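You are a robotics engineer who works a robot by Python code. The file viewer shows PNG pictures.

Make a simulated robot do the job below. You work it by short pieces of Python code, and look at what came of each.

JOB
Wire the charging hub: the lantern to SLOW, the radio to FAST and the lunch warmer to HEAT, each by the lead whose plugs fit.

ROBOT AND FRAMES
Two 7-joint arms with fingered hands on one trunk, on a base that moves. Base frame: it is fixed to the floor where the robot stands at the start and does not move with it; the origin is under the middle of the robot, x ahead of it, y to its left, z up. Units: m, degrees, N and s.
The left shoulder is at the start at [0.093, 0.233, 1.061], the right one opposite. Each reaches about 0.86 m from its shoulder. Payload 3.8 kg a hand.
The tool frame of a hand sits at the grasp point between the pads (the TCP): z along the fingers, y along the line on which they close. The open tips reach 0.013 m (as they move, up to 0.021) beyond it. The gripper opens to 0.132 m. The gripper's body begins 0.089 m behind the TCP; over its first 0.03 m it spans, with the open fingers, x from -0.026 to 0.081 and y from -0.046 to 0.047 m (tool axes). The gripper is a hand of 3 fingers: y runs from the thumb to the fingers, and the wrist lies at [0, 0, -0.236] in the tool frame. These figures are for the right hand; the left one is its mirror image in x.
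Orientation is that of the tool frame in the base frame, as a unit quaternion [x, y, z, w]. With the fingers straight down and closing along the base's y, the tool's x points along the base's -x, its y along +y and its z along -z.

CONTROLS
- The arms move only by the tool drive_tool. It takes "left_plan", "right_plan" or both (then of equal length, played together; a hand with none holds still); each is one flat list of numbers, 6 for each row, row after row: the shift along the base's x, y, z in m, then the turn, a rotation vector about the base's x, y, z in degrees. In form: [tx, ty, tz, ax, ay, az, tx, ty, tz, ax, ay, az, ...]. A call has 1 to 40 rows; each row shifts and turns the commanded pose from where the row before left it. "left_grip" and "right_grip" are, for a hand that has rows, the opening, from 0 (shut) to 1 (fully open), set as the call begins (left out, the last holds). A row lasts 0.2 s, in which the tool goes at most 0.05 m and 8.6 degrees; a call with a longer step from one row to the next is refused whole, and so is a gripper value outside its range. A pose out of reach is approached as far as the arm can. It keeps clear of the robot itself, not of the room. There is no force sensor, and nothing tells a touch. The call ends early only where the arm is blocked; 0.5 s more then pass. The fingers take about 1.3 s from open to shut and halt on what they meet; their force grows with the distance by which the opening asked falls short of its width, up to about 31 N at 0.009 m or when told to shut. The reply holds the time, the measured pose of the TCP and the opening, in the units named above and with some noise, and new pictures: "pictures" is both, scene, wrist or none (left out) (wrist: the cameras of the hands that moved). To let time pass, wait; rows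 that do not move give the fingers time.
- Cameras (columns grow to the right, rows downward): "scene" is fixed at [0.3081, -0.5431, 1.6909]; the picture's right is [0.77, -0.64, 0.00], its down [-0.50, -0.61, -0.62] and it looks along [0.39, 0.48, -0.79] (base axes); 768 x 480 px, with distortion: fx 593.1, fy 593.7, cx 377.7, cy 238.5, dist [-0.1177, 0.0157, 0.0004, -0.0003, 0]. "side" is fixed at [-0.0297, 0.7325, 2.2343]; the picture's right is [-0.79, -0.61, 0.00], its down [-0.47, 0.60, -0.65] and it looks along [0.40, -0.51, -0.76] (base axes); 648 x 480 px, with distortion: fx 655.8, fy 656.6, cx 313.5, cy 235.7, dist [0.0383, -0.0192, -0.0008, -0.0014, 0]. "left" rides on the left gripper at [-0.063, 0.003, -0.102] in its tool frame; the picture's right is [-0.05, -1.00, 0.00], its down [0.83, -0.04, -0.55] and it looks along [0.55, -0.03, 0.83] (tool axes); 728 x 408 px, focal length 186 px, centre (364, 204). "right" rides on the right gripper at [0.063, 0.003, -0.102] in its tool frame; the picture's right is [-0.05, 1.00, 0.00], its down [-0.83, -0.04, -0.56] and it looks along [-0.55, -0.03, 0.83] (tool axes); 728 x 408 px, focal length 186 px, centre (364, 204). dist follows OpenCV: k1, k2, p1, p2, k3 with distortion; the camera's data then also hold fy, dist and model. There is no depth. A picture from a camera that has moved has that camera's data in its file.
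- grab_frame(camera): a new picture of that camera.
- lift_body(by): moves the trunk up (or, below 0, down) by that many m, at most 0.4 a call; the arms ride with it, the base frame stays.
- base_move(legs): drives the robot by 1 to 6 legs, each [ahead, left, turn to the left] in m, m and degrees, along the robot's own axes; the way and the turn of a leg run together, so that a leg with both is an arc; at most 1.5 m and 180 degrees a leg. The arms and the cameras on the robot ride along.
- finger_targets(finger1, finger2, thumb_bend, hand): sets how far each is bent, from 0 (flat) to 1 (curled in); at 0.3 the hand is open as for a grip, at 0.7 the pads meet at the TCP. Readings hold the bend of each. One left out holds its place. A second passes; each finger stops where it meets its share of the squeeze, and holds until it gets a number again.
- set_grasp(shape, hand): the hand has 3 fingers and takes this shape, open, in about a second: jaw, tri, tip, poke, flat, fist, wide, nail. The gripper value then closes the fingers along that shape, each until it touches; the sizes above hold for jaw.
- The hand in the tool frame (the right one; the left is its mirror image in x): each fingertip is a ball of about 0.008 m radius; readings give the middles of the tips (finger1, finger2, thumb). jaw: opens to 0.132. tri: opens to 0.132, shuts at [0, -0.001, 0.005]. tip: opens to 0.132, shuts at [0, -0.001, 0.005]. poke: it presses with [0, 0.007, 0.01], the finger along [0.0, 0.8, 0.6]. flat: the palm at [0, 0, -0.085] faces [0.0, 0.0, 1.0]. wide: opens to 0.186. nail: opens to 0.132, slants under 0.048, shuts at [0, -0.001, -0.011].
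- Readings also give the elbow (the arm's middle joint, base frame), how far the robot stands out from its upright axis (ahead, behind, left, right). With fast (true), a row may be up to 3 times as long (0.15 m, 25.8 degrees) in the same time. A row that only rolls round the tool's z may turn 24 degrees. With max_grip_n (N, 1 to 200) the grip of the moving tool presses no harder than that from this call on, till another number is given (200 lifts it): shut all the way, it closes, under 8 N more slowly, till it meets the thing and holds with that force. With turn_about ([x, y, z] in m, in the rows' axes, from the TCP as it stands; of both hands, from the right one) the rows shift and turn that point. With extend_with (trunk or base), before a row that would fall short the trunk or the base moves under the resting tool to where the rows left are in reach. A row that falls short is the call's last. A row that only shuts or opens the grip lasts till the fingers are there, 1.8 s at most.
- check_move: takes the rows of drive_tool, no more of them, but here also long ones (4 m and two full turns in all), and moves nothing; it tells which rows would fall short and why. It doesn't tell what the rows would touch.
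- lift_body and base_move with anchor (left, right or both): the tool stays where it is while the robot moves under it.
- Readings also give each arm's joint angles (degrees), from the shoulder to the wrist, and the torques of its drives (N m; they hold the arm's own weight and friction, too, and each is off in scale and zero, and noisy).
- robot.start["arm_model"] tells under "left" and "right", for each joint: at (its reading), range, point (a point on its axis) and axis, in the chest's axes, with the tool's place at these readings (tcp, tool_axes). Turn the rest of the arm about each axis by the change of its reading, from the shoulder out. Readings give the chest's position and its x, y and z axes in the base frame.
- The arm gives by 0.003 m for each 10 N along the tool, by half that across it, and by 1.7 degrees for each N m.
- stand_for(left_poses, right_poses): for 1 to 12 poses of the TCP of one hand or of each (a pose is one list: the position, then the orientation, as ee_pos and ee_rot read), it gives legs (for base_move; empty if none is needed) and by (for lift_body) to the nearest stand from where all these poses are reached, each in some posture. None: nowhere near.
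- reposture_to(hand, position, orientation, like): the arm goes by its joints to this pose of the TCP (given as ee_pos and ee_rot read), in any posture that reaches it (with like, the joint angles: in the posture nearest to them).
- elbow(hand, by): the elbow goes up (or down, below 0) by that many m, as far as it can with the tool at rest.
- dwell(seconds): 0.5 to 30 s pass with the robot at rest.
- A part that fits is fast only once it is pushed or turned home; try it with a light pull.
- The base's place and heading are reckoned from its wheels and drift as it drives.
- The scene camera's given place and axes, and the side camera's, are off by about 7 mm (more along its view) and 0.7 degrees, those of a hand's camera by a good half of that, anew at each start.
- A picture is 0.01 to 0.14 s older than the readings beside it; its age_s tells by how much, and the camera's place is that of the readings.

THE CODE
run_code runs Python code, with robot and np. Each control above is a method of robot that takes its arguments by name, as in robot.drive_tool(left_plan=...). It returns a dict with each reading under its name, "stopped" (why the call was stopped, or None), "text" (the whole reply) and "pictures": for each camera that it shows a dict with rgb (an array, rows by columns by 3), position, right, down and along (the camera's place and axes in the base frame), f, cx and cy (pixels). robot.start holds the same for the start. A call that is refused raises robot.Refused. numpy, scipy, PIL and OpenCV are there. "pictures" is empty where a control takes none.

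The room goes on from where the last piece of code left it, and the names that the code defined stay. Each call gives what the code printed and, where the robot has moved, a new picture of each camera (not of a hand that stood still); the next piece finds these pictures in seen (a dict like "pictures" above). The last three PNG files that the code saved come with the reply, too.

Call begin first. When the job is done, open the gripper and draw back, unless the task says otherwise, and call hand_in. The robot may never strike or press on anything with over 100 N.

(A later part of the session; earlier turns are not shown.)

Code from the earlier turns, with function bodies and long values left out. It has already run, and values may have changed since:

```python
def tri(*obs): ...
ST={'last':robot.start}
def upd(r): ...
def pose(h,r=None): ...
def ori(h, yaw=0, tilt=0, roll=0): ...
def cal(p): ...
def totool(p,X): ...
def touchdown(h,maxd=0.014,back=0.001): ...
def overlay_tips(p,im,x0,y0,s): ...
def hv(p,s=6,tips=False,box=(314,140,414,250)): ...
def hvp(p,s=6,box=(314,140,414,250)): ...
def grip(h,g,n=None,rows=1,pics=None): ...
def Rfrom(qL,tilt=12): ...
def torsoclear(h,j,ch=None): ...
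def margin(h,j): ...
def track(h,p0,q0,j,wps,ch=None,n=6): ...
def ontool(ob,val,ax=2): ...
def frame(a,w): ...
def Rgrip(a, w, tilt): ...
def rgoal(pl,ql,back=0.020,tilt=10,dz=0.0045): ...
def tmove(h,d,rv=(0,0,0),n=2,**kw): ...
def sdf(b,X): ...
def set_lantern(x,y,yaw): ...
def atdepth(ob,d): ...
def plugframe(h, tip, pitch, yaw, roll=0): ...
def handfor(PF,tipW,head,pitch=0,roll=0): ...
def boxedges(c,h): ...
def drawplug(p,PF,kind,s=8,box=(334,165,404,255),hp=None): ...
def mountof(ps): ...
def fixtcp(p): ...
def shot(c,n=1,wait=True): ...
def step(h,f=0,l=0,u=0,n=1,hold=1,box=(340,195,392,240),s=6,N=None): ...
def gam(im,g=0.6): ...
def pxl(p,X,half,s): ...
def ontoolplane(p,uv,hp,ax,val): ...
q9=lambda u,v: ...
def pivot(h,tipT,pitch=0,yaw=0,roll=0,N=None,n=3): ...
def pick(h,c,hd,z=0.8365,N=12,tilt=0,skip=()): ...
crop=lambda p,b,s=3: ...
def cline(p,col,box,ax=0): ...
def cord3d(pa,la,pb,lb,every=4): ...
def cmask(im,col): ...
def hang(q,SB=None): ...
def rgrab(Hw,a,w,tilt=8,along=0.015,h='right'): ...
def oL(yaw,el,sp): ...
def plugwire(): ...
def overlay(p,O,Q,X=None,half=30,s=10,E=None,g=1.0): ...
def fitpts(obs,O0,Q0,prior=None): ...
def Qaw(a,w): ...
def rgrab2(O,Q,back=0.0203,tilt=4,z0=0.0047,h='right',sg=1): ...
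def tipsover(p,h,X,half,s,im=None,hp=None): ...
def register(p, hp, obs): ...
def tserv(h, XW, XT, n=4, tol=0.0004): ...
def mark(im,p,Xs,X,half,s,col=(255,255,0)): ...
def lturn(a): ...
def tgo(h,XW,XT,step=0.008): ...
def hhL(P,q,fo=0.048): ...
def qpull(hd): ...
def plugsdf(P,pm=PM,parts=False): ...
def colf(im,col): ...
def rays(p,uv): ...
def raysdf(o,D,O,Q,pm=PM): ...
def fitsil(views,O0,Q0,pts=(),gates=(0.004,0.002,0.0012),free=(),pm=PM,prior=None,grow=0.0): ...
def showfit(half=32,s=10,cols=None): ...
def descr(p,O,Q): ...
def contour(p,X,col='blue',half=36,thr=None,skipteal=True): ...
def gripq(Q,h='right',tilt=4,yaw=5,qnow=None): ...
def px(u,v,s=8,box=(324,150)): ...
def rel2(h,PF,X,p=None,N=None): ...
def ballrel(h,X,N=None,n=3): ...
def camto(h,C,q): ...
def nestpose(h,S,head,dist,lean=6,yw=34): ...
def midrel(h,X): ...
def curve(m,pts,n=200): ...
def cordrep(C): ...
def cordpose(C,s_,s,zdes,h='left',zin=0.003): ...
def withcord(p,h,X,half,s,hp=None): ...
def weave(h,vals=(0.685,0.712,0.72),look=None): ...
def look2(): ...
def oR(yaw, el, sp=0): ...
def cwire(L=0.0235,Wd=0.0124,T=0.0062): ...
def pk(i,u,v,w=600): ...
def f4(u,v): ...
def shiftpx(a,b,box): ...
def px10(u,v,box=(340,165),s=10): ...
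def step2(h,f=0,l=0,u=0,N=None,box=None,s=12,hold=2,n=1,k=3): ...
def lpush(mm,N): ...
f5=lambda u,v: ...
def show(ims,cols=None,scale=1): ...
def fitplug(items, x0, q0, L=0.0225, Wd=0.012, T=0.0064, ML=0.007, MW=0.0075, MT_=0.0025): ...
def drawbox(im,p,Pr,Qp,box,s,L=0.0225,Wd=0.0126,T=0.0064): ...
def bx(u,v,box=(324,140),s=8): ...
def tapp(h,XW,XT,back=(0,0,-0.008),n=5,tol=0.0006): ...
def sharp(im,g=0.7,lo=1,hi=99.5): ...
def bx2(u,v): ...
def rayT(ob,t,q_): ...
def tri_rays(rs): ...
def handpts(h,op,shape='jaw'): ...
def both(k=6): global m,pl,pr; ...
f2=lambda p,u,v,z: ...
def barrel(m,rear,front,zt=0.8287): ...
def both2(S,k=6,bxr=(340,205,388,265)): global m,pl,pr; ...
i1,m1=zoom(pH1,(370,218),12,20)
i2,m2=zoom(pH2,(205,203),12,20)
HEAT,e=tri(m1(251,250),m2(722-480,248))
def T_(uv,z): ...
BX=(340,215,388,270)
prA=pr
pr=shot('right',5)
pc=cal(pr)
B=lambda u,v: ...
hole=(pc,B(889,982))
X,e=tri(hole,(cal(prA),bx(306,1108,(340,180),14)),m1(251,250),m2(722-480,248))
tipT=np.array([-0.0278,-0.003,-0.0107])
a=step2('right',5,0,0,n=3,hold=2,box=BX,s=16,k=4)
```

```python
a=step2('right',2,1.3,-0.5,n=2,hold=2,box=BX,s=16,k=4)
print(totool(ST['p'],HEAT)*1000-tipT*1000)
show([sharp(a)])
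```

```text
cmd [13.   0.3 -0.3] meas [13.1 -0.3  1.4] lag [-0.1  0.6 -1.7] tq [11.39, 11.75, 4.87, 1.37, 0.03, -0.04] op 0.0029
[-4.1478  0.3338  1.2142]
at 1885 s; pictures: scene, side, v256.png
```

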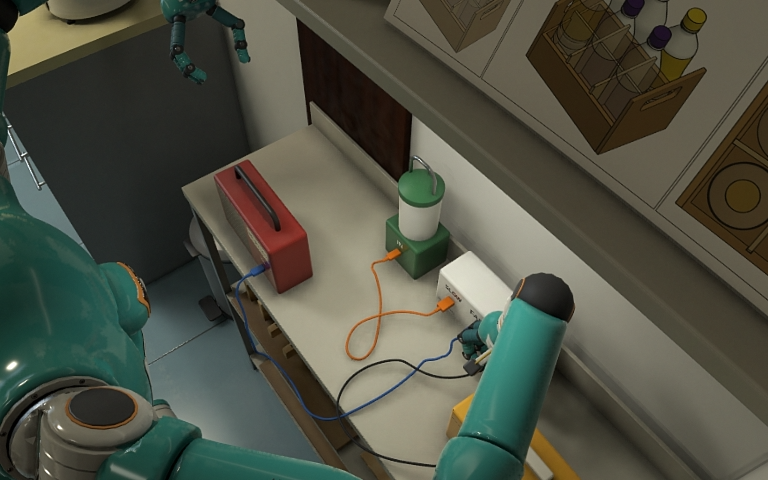

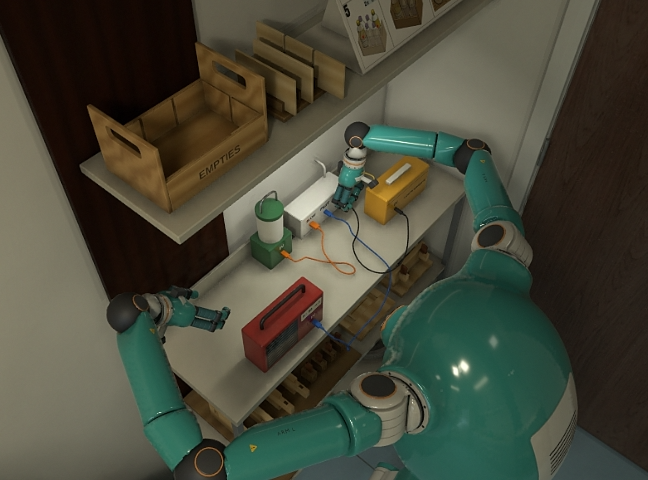

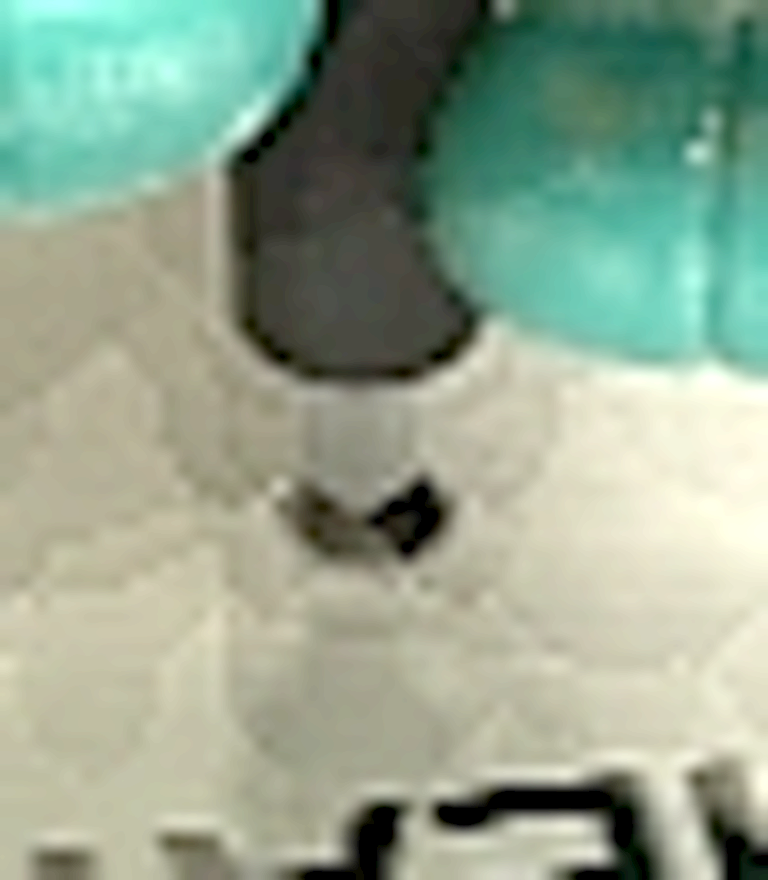

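```python
a=step2('right',1.5,0.3,-0.3,n=1,hold=2,box=BX,s=14,k=4)
b=step2('right',1.5,0,0,n=1,hold=2,box=BX,s=14,k=4)
print(totool(ST['p'],HEAT)*1000-tipT*1000)
show([sharp(a),sharp(b)])
```

```text
cmd [14.5  0.6 -0.6] meas [14.5  0.1 -2.2] lag [-0.   0.5  1.6] tq [11.43, 10.77, 5.07, 1.12, 0.05, -0.03] op 0.0029
cmd [16.   0.6 -0.6] meas [15.5  1.2 -1.2] lag [ 0.5 -0.6  0.6] tq [11.22, 10.64, 5.04, 0.7, 0.07, -0.15] op 0.0029
[-0.5029  0.0427  1.0902]
at 1886 s; pictures: scene, right, side, v257.png
```

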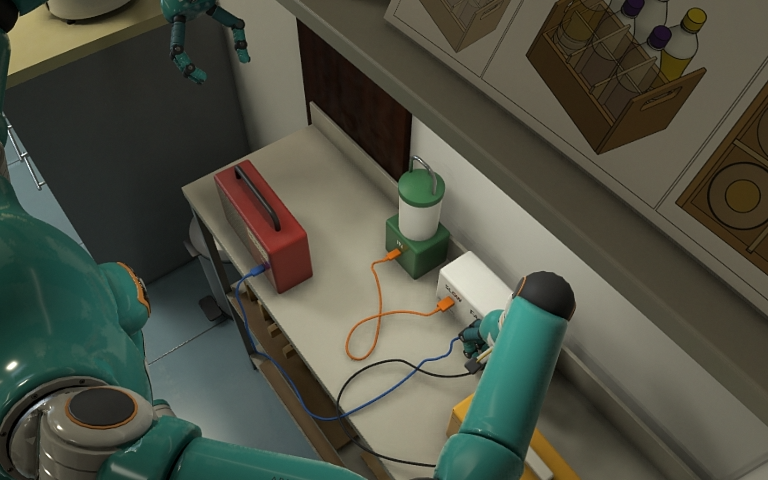

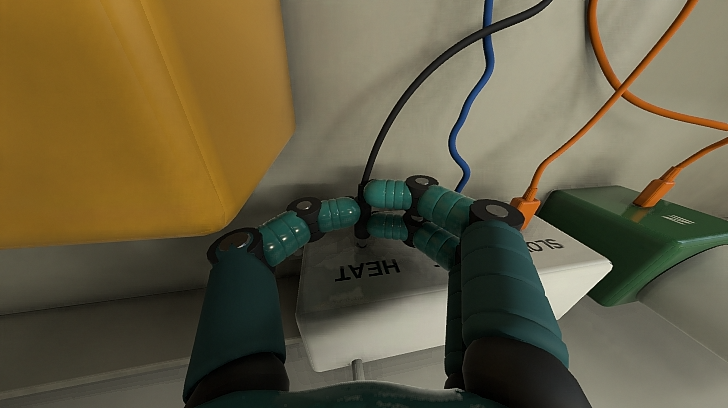

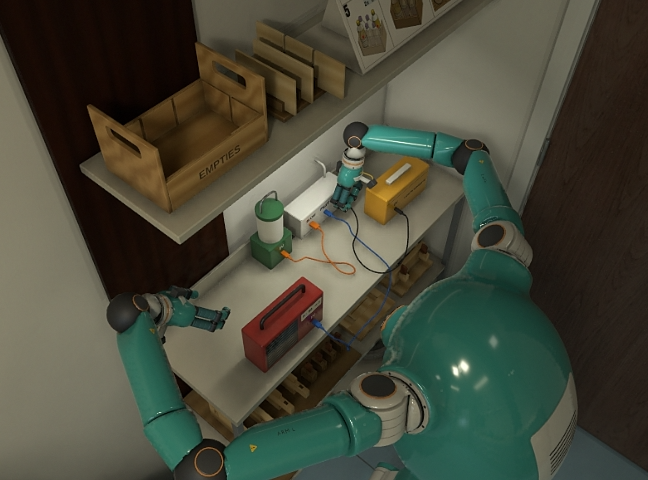

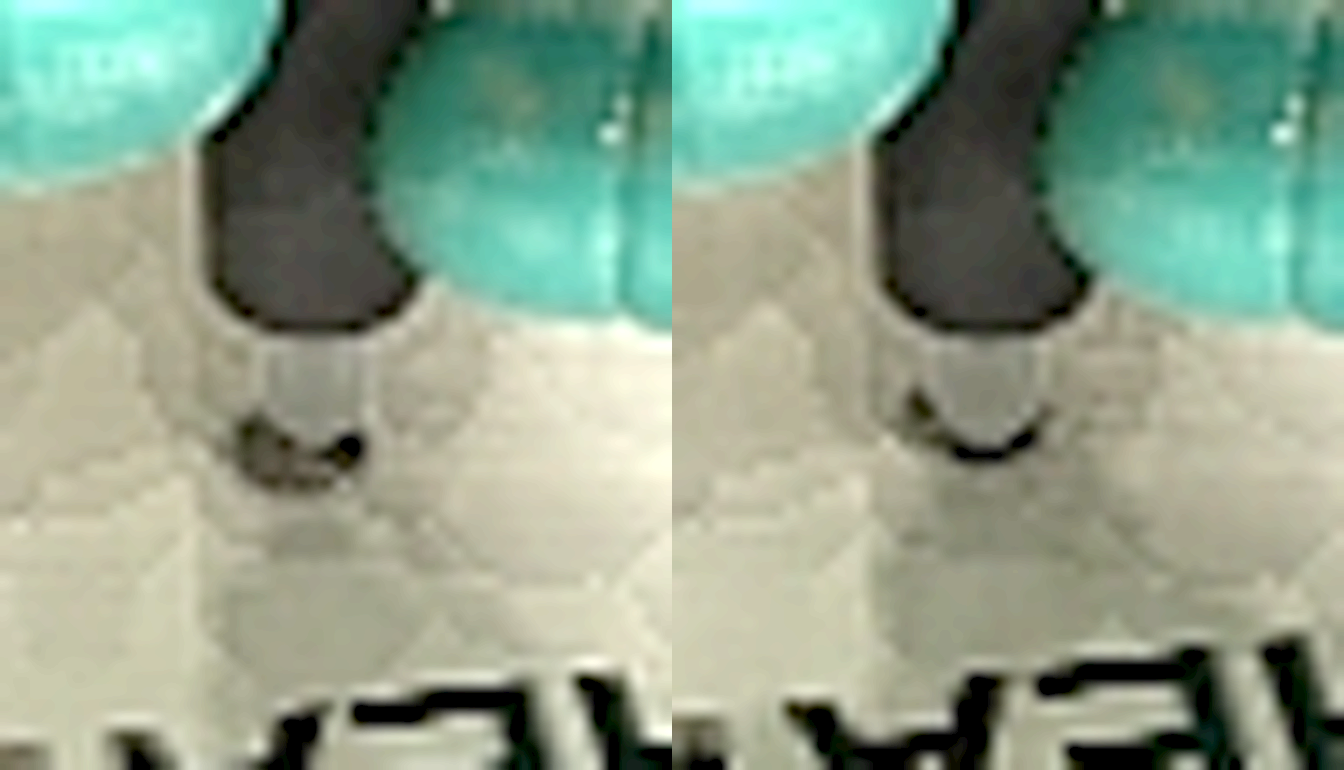

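```python
a=step2('right',1.3,-0.5,0,n=1,hold=2,box=BX,s=14,k=4)
b=step2('right',1.5,0,0,n=1,hold=2,box=BX,s=14,k=4)
show([sharp(a),sharp(b)])
```

```text
cmd [17.3  0.1 -0.6] meas [15.8 -0.6 -0.8] lag [1.5 0.7 0.2] tq [11.5, 11.4, 5.1, 0.92, -0.06, -0.05] op 0.0029
cmd [18.8  0.1 -0.6] meas [17.9  0.6 -2. ] lag [ 0.9 -0.5  1.4] tq [11.71, 11.41, 5.46, 1.27, -0.1, 0.2] op 0.0029
at 1887 s; pictures: scene, side, v258.png
```

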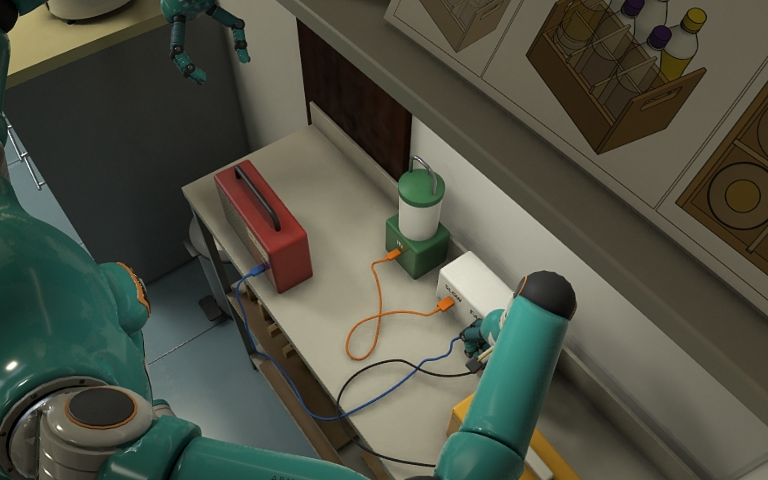

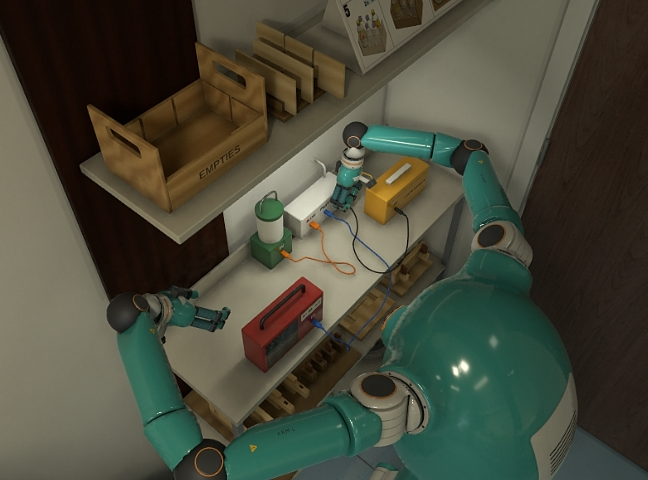

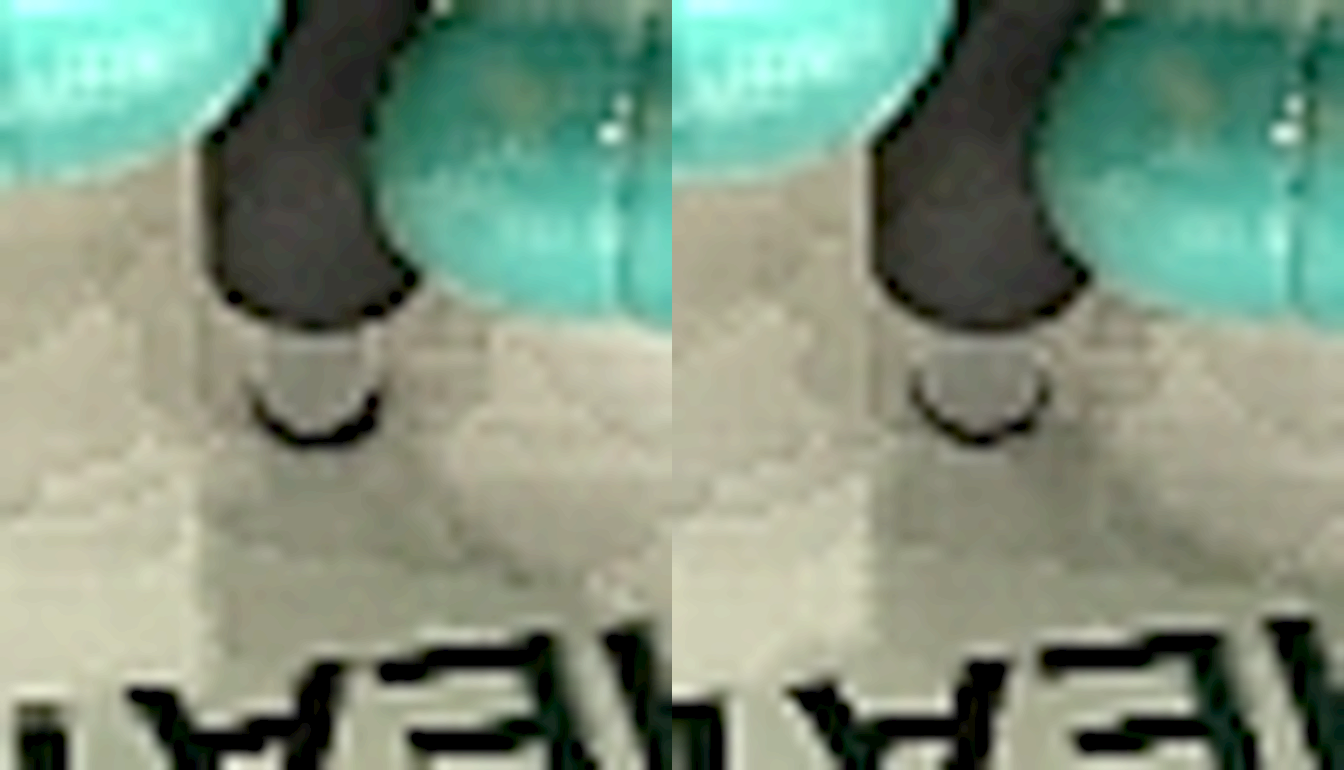

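```python
step('right',1.5,0,0,n=1,hold=1)
a=step2('right',1.5,0,0,n=1,hold=2,box=BX,s=14,k=4)
step('right',1.5,0,0,n=1,hold=1)
b=step2('right',1.5,0,0,n=1,hold=2,box=BX,s=14,k=4)
show([sharp(a),sharp(b)])
```

```text
cmd [20.3  0.1 -0.6] meas [18.6  0.6 -1.9] lag [ 1.7 -0.5  1.3] tq [12.44, 10.64, 5.14, 0.55, -0.32, 0.31] op 0.0029
cmd [21.8  0.1 -0.6] meas [19.9  1.1 -3.1] lag [ 1.9 -1.   2.5] tq [12.55, 10.89, 5.22, 0.74, -0.28, 0.56] op 0.0028
cmd [23.3  0.1 -0.6] meas [21.2  0.3 -2.3] lag [ 2.1 -0.2  1.7] tq [13.43, 10.81, 5.94, 0.46, -0.39, 0.71] op 0.0028
cmd [24.8  0.1 -0.6] meas [21.5  0.3 -2.1] lag [ 3.3 -0.2  1.5] tq [13.57, 10.69, 5.97, 0.29, -0.43, 0.9] op 0.0029
at 1890 s; pictures: scene, right, side, v259.png
```

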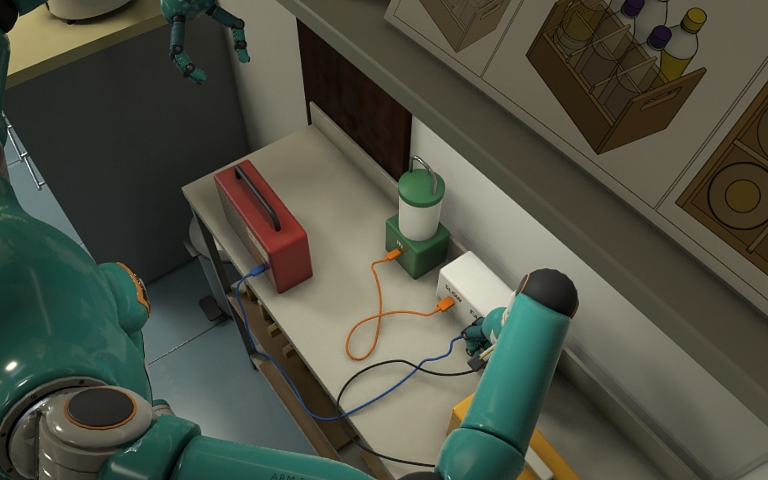

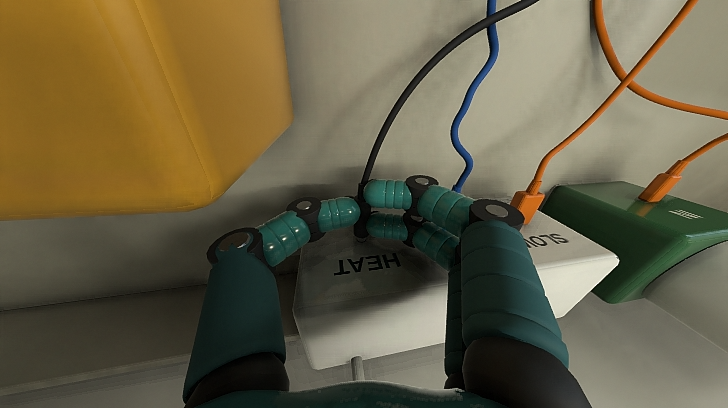

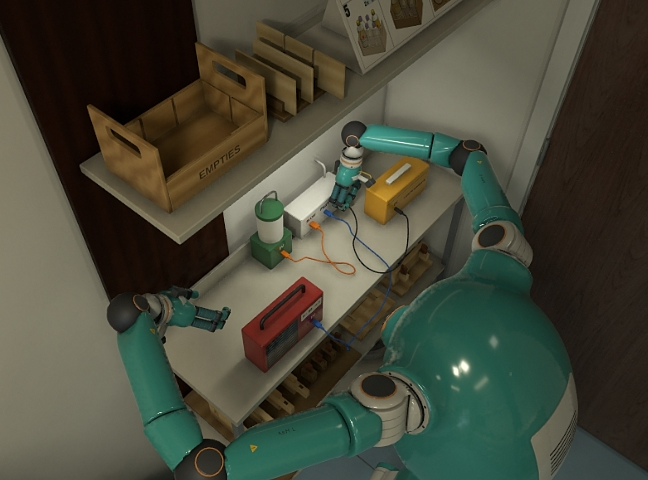

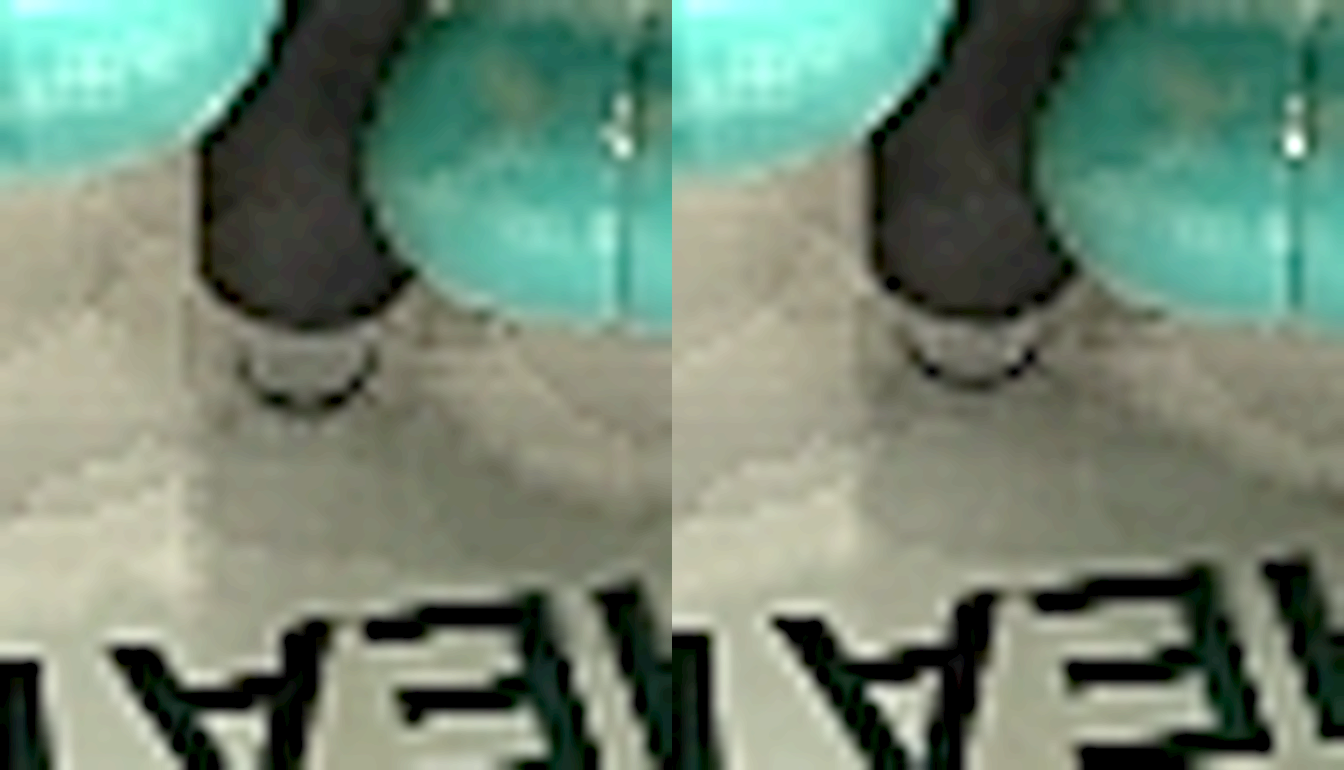

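```python
step('right',1.5,-0.3,0.5,n=1,hold=1)
a=step2('right',1.5,0,0,n=1,hold=2,box=BX,s=14,k=4)
step('right',1.5,0,0,n=1,hold=1)
b=step2('right',1.0,0,0,n=1,hold=2,box=BX,s=14,k=4)
show([sharp(a),sharp(b)])
```

```text
cmd [26.3 -0.2 -0.1] meas [22.   0.3 -2.1] lag [ 4.3 -0.5  2. ] tq [13.98, 11.49, 6.2, 0.72, -0.63, 1.17] op 0.0029
cmd [27.8 -0.2 -0.1] meas [23.5  0.7 -1.9] lag [ 4.3 -0.9  1.8] tq [14.29, 10.75, 6.36, -0.16, -0.86, 1.25] op 0.0029
cmd [29.3 -0.2 -0.1] meas [23.9  0.7 -1.8] lag [ 5.4 -0.9  1.7] tq [14.69, 10.65, 6.5, -0.5, -0.93, 1.38] op 0.0029
cmd [30.3 -0.2 -0.1] meas [26.9  0.2 -1. ] lag [ 3.4 -0.4  0.9] tq [14.02, 10.76, 5.81, -0.28, -0.72, 1.02] op 0.0027
at 1892 s; pictures: scene, right, side, v260.png
```

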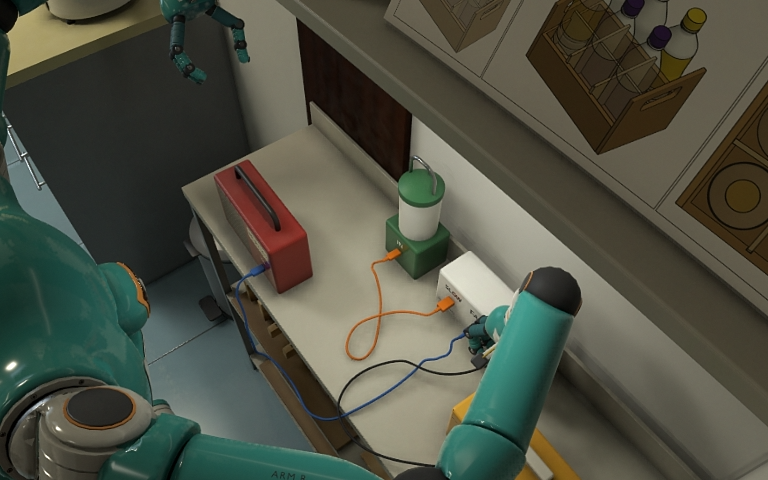

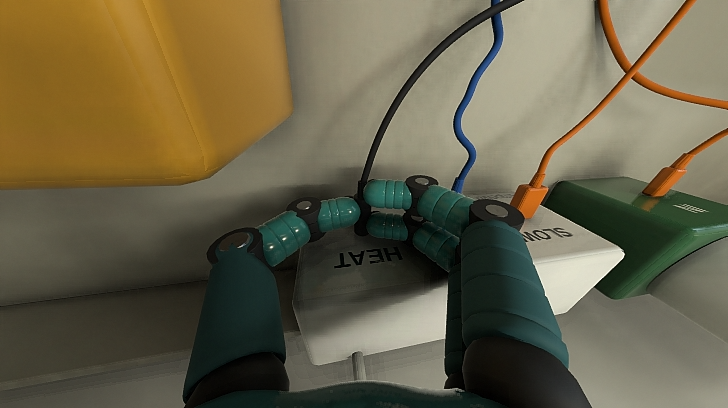

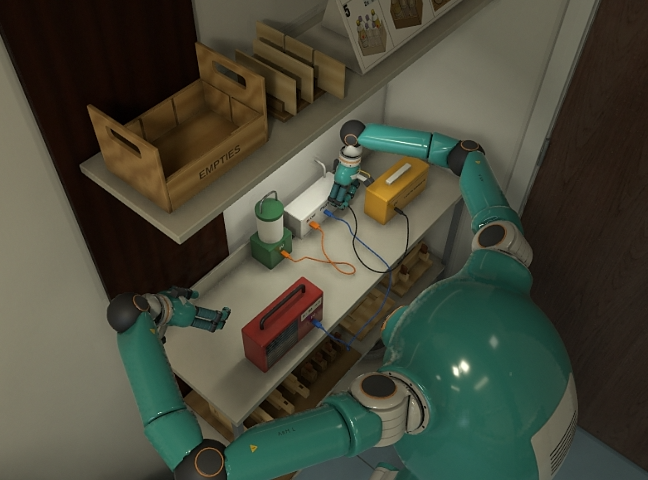

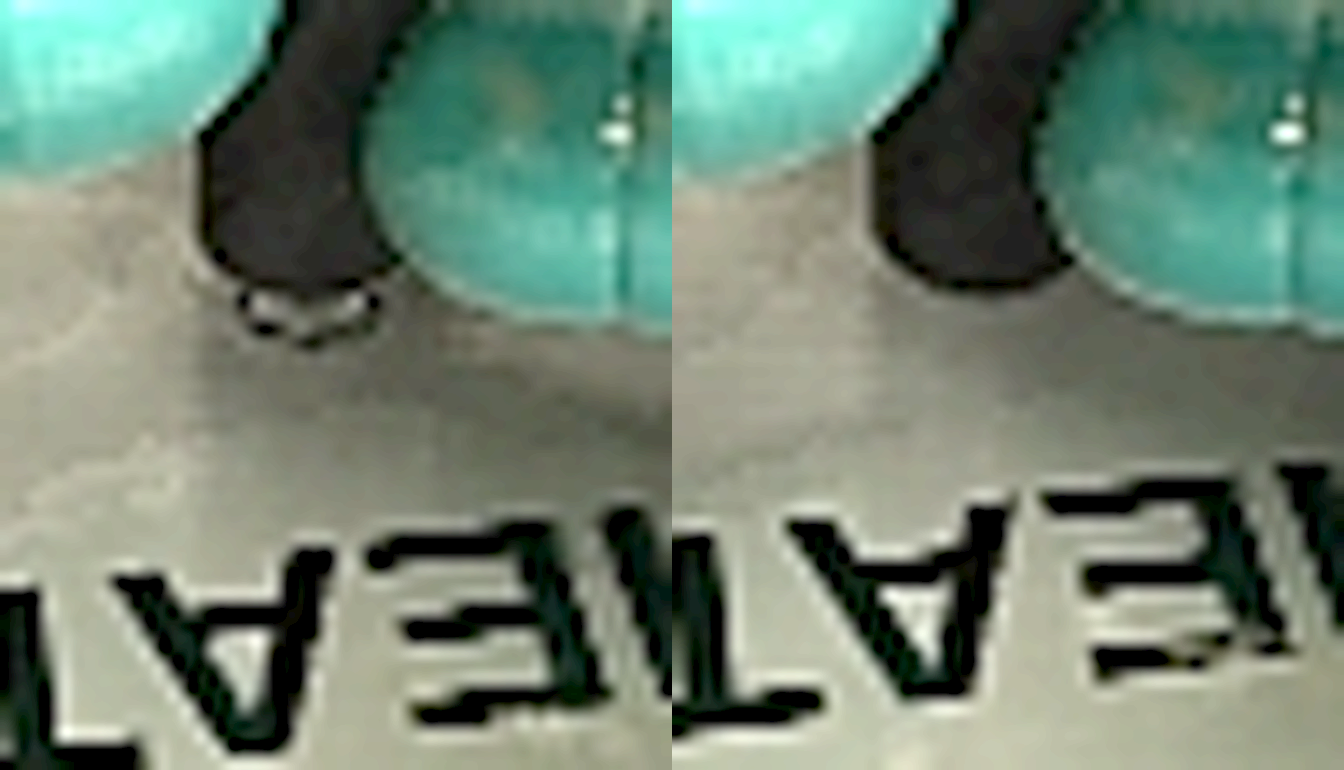

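```python
step('right',-2,0,0,n=1,hold=1); step('right',-1.5,0,0,n=1,hold=1)
grip('right',0.06,5)
BX2=(340,185,388,255)
a=step2('right',0,0,0,hold=0,box=BX2,s=14)
step('right',-8,0,0,n=3,hold=1); b=step2('right',3,0,0,n=2,hold=2,box=BX2,s=14)
show([sharp(a),sharp(b)])
```

```text
cmd [28.3 -0.2 -0.1] meas [26.8  0.2 -0.7] lag [ 1.5 -0.4  0.6] tq [13.17, 10.83, 5.88, 0.26, -0.33, 0.53] op 0.0027
cmd [26.8 -0.2 -0.1] meas [26.8  0.3 -0.9] lag [-0.  -0.5  0.8] tq [11.65, 11.03, 5.44, 1.39, 0.0, 0.12] op 0.0025
grip 0.0077 [[0.012, 0.0109, -0.0107], [-0.0122, 0.0109, -0.0101], [0.0002, -0.013, -0.0117]] [0.73, 0.73, 0.58]
cmd [26.8 -0.2 -0.1] meas [26.8  0.3 -0.9] lag [-0.  -0.5  0.8] tq [11.52, 10.86, 5.14, 1.15, 0.2, -0.06] op 0.0078
cmd [18.8 -0.2 -0.1] meas [17.2  0.2 -0. ] lag [ 1.6 -0.4 -0.1] tq [11.57, 10.5, 5.03, 0.74, 0.22, -0.1] op 0.0077
cmd [21.8 -0.2 -0.1] meas [20.3  1.2 -1. ] lag [ 1.5 -1.4  0.9] tq [11.27, 11.73, 4.65, 1.41, 0.11, 0.01] op 0.0078
at 1897 s; pictures: scene, right, side, v261.png
```

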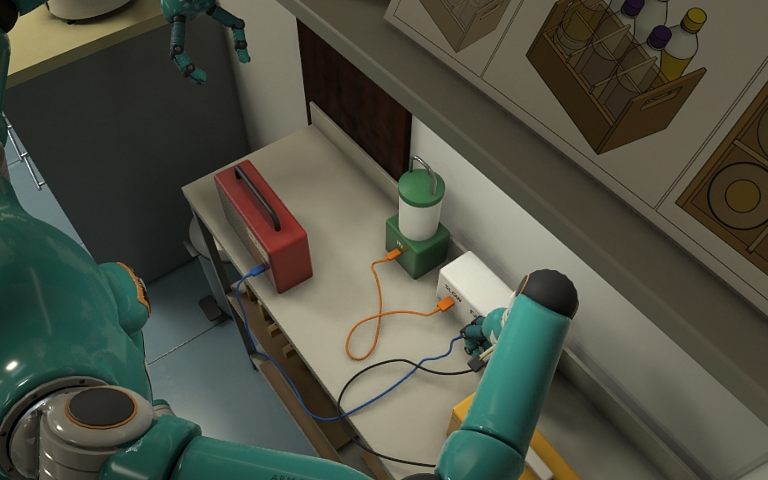

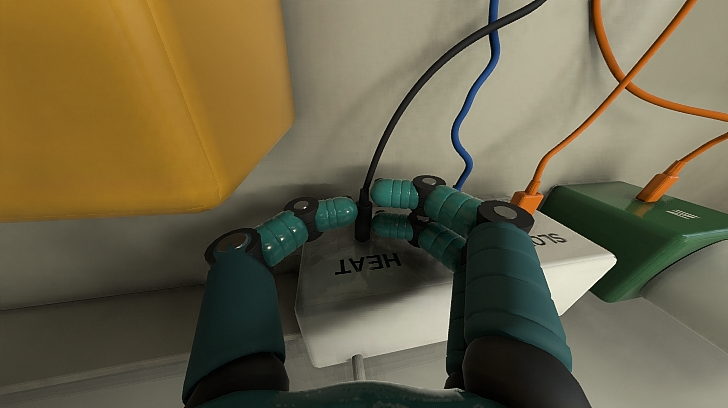

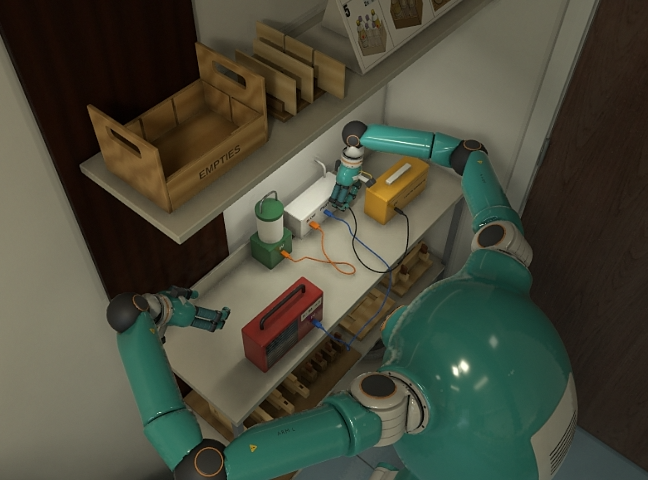

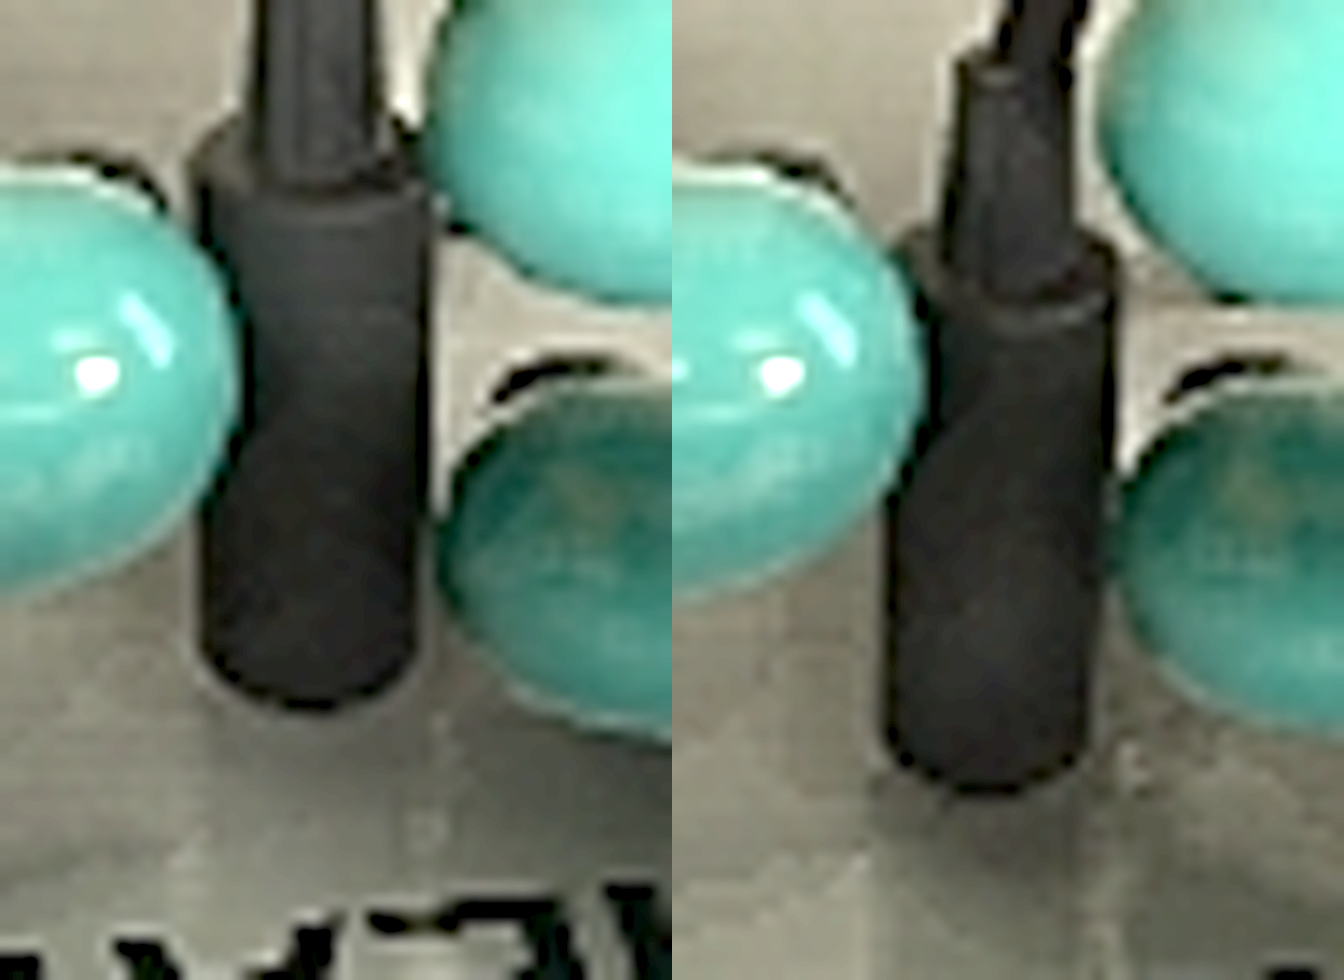

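```python
grip('right',0,5); grip('right',0,18)
BX3=(340,195,388,275)
a=step2('right',0,0,0,hold=0,box=BX3,s=12)
step('right',1.5,0,0,n=1,hold=1); step('right',2,0,0,n=1,hold=1)
b=step2('right',2,0,0.3,n=1,hold=2,box=BX3,s=12)
step('right',1.5,0,0,n=1,hold=1)
c=step2('right',1.5,0,0.3,n=1,hold=2,box=BX3,s=12)
show([sharp(a),sharp(b),sharp(c)])
```

```text
grip 0.0014 [[0.0116, 0.006, -0.0101], [-0.0121, 0.0086, -0.0109], [-0.0002, -0.0129, -0.0108]] [0.75, 0.74, 0.58]
grip 0.0005 [[0.0116, 0.006, -0.0101], [-0.0114, 0.0082, -0.0096], [0.0001, -0.0118, -0.0108]] [0.75, 0.74, 0.88]
cmd [21.8 -0.2 -0.1] meas [20.1  1.2 -0.9] lag [ 1.7 -1.4  0.8] tq [10.99, 11.46, 4.79, 0.89, -0.11, -0.05] op 0.0005
cmd [23.3 -0.2 -0.1] meas [20.1  1.3 -0.8] lag [ 3.2 -1.5  0.7] tq [12.18, 10.91, 5.6, 0.36, -0.41, 0.31] op 0.0004
cmd [25.3 -0.2 -0.1] meas [20.6  1.  -0.8] lag [ 4.7 -1.2  0.7] tq [12.22, 12.41, 5.64, -0.41, -1.06, 0.91] op 0.0005
cmd [27.3 -0.2  0.2] meas [21.5 -0.2  0.1] lag [5.8 0.  0.1] tq [13.61, 11.62, 5.85, -0.81, -1.31, 1.23] op 0.0005
cmd [28.8 -0.2  0.2] meas [21.8 -0.1  0.1] lag [ 7.  -0.1  0.1] tq [14.26, 10.96, 6.1, -1.23, -1.62, 1.45] op 0.0004
cmd [30.3 -0.2  0.5] meas [22.  -0.1  0.3] lag [ 8.3 -0.1  0.2] tq [14.18, 11.62, 6.82, -1.37, -1.78, 1.92] op 0.0004
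at 1904 s; pictures: scene, right, side, v262.png
```

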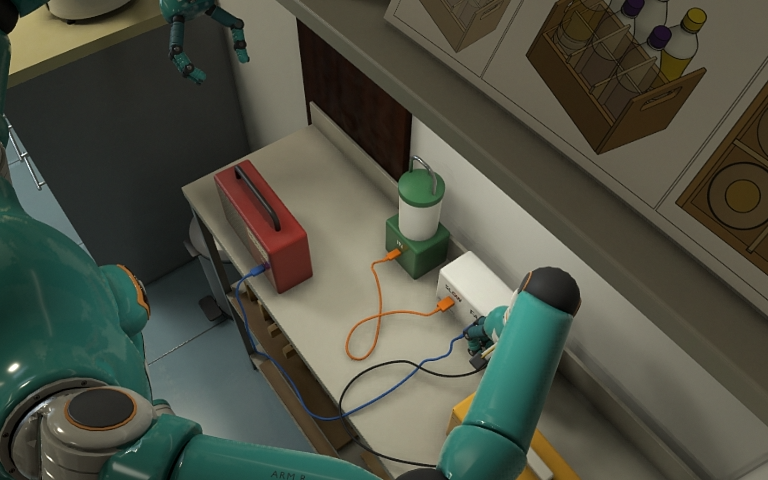

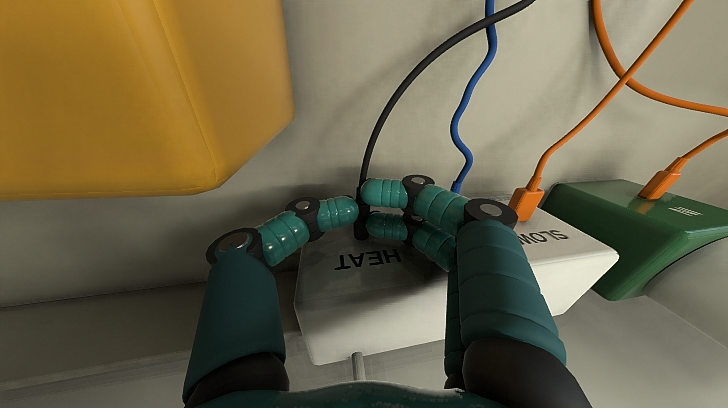

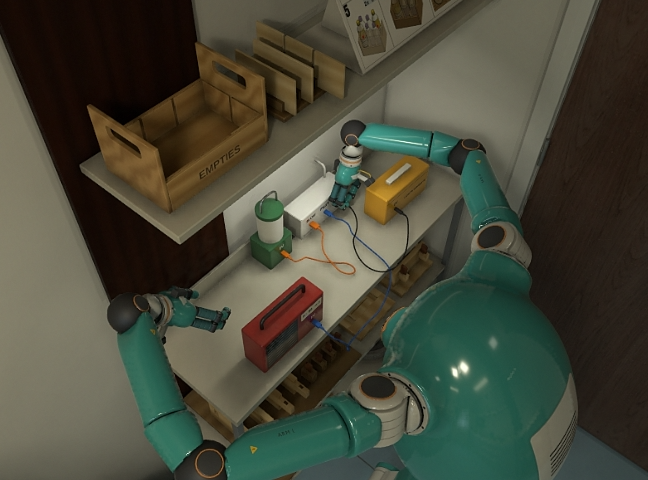

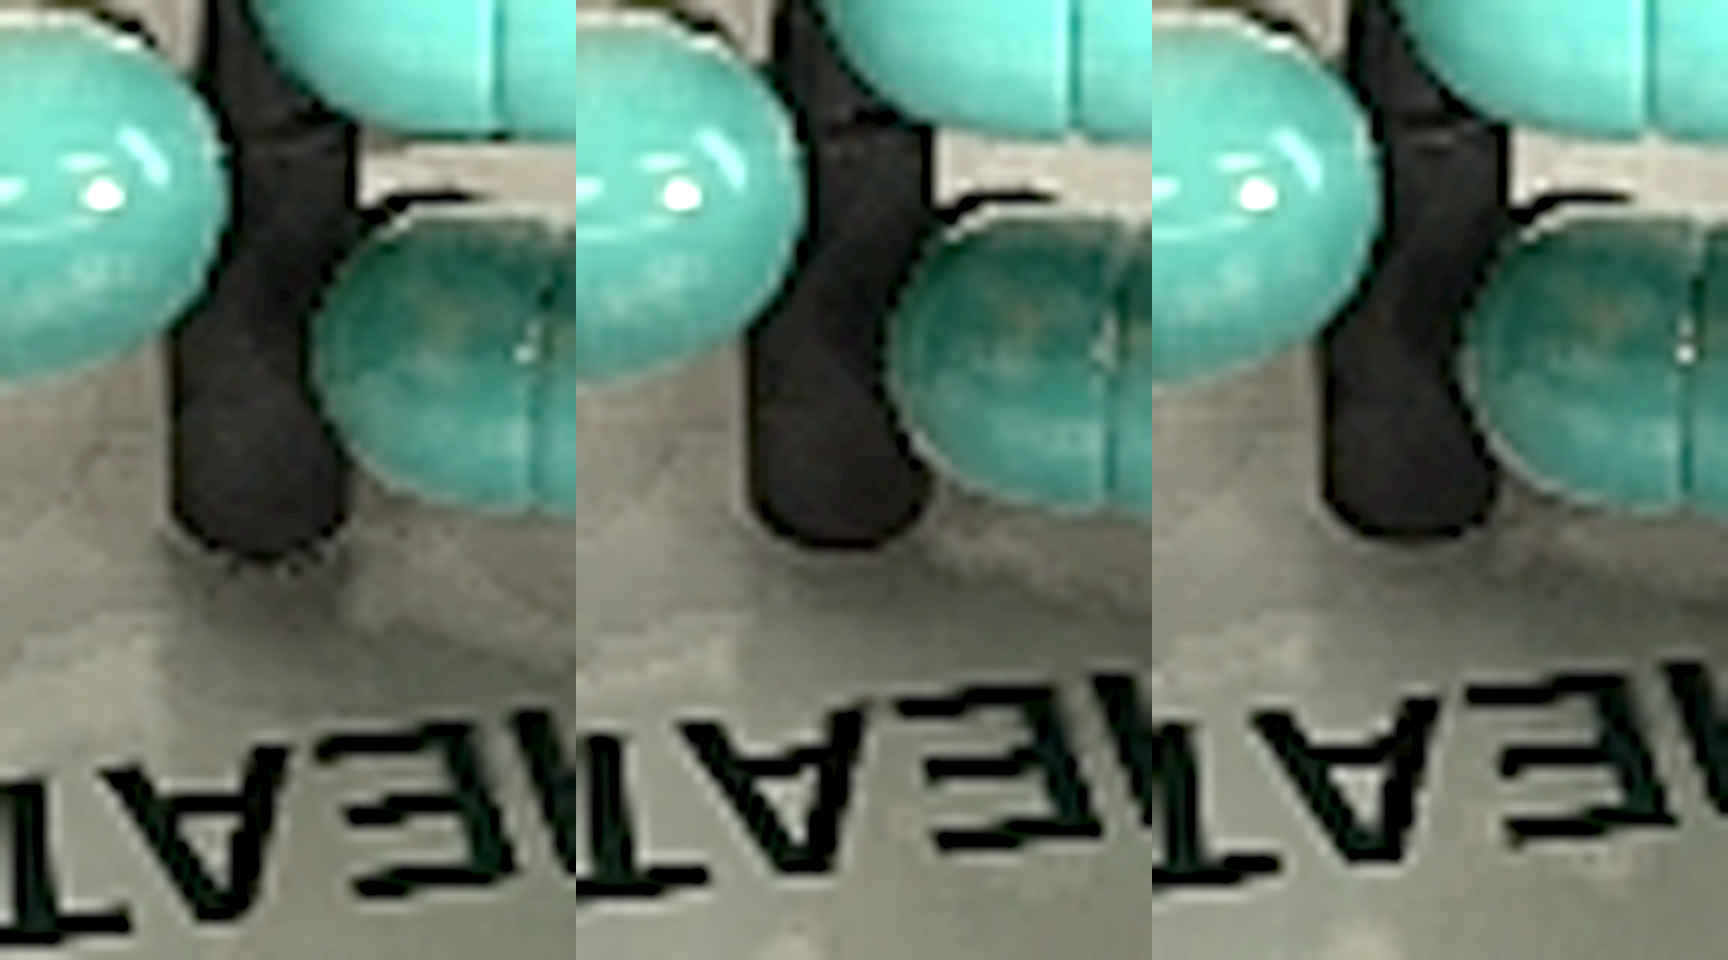

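```python
step('right',-4,0,0,n=1,hold=1); step('right',-3.5,0,0,n=1,hold=1)
a=step2('right',-1.5,0,0,n=1,hold=2,box=BX3,s=12)
step('right',-1.5,0,0,n=1,hold=1)
b=step2('right',-1.2,0,0,n=1,hold=2,box=BX3,s=12)
step('right',4,0,0,n=1,hold=1); step('right',3,0,0,n=1,hold=1)
c=step2('right',3,0,0,n=1,hold=2,box=BX3,s=12)
show([sharp(a),sharp(b),sharp(c)])
```

```text
cmd [26.3 -0.2  0.5] meas [22.   0.2  0.2] lag [ 4.3 -0.4  0.3] tq [12.9, 9.96, 5.66, -0.42, -0.59, 0.88] op 0.0004
cmd [22.8 -0.2  0.5] meas [21.8  0.3  0.5] lag [ 1.  -0.5  0. ] tq [11.36, 9.54, 4.76, 1.29, 0.49, -0.35] op 0.0003
cmd [21.3 -0.2  0.5] meas [23.   0.3  1.2] lag [-1.7 -0.5 -0.7] tq [10.46, 9.9, 4.12, 1.87, 0.86, -0.86] op 0.0001
cmd [19.8 -0.2  0.5] meas [22.5  0.5  1.4] lag [-2.7 -0.7 -0.9] tq [9.49, 10.55, 3.96, 2.62, 1.17, -1.09] op 0.0001
cmd [18.6 -0.2  0.5] meas [22.6  0.4  1. ] lag [-4.  -0.6 -0.5] tq [9.27, 11.01, 4.03, 2.43, 1.13, -1.11] op 0.0001
cmd [22.6 -0.2  0.5] meas [22.7  0.1  0.5] lag [-0.1 -0.3  0. ] tq [11.44, 12.27, 4.54, 0.71, -0.24, -0.16] op 0.0001
cmd [25.6 -0.2  0.5] meas [21.6  0.3  0.6] lag [ 4.  -0.5 -0.1] tq [13.34, 10.84, 5.72, -1.24, -1.07, 0.92] op 0.0001
cmd [28.6 -0.2  0.5] meas [23.3  0.1  1.5] lag [ 5.3 -0.3 -1. ] tq [12.55, 11.1, 6.09, -0.7, -1.57, 1.6] op 0.0006
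at 1908 s; pictures: scene, side, v263.png
```

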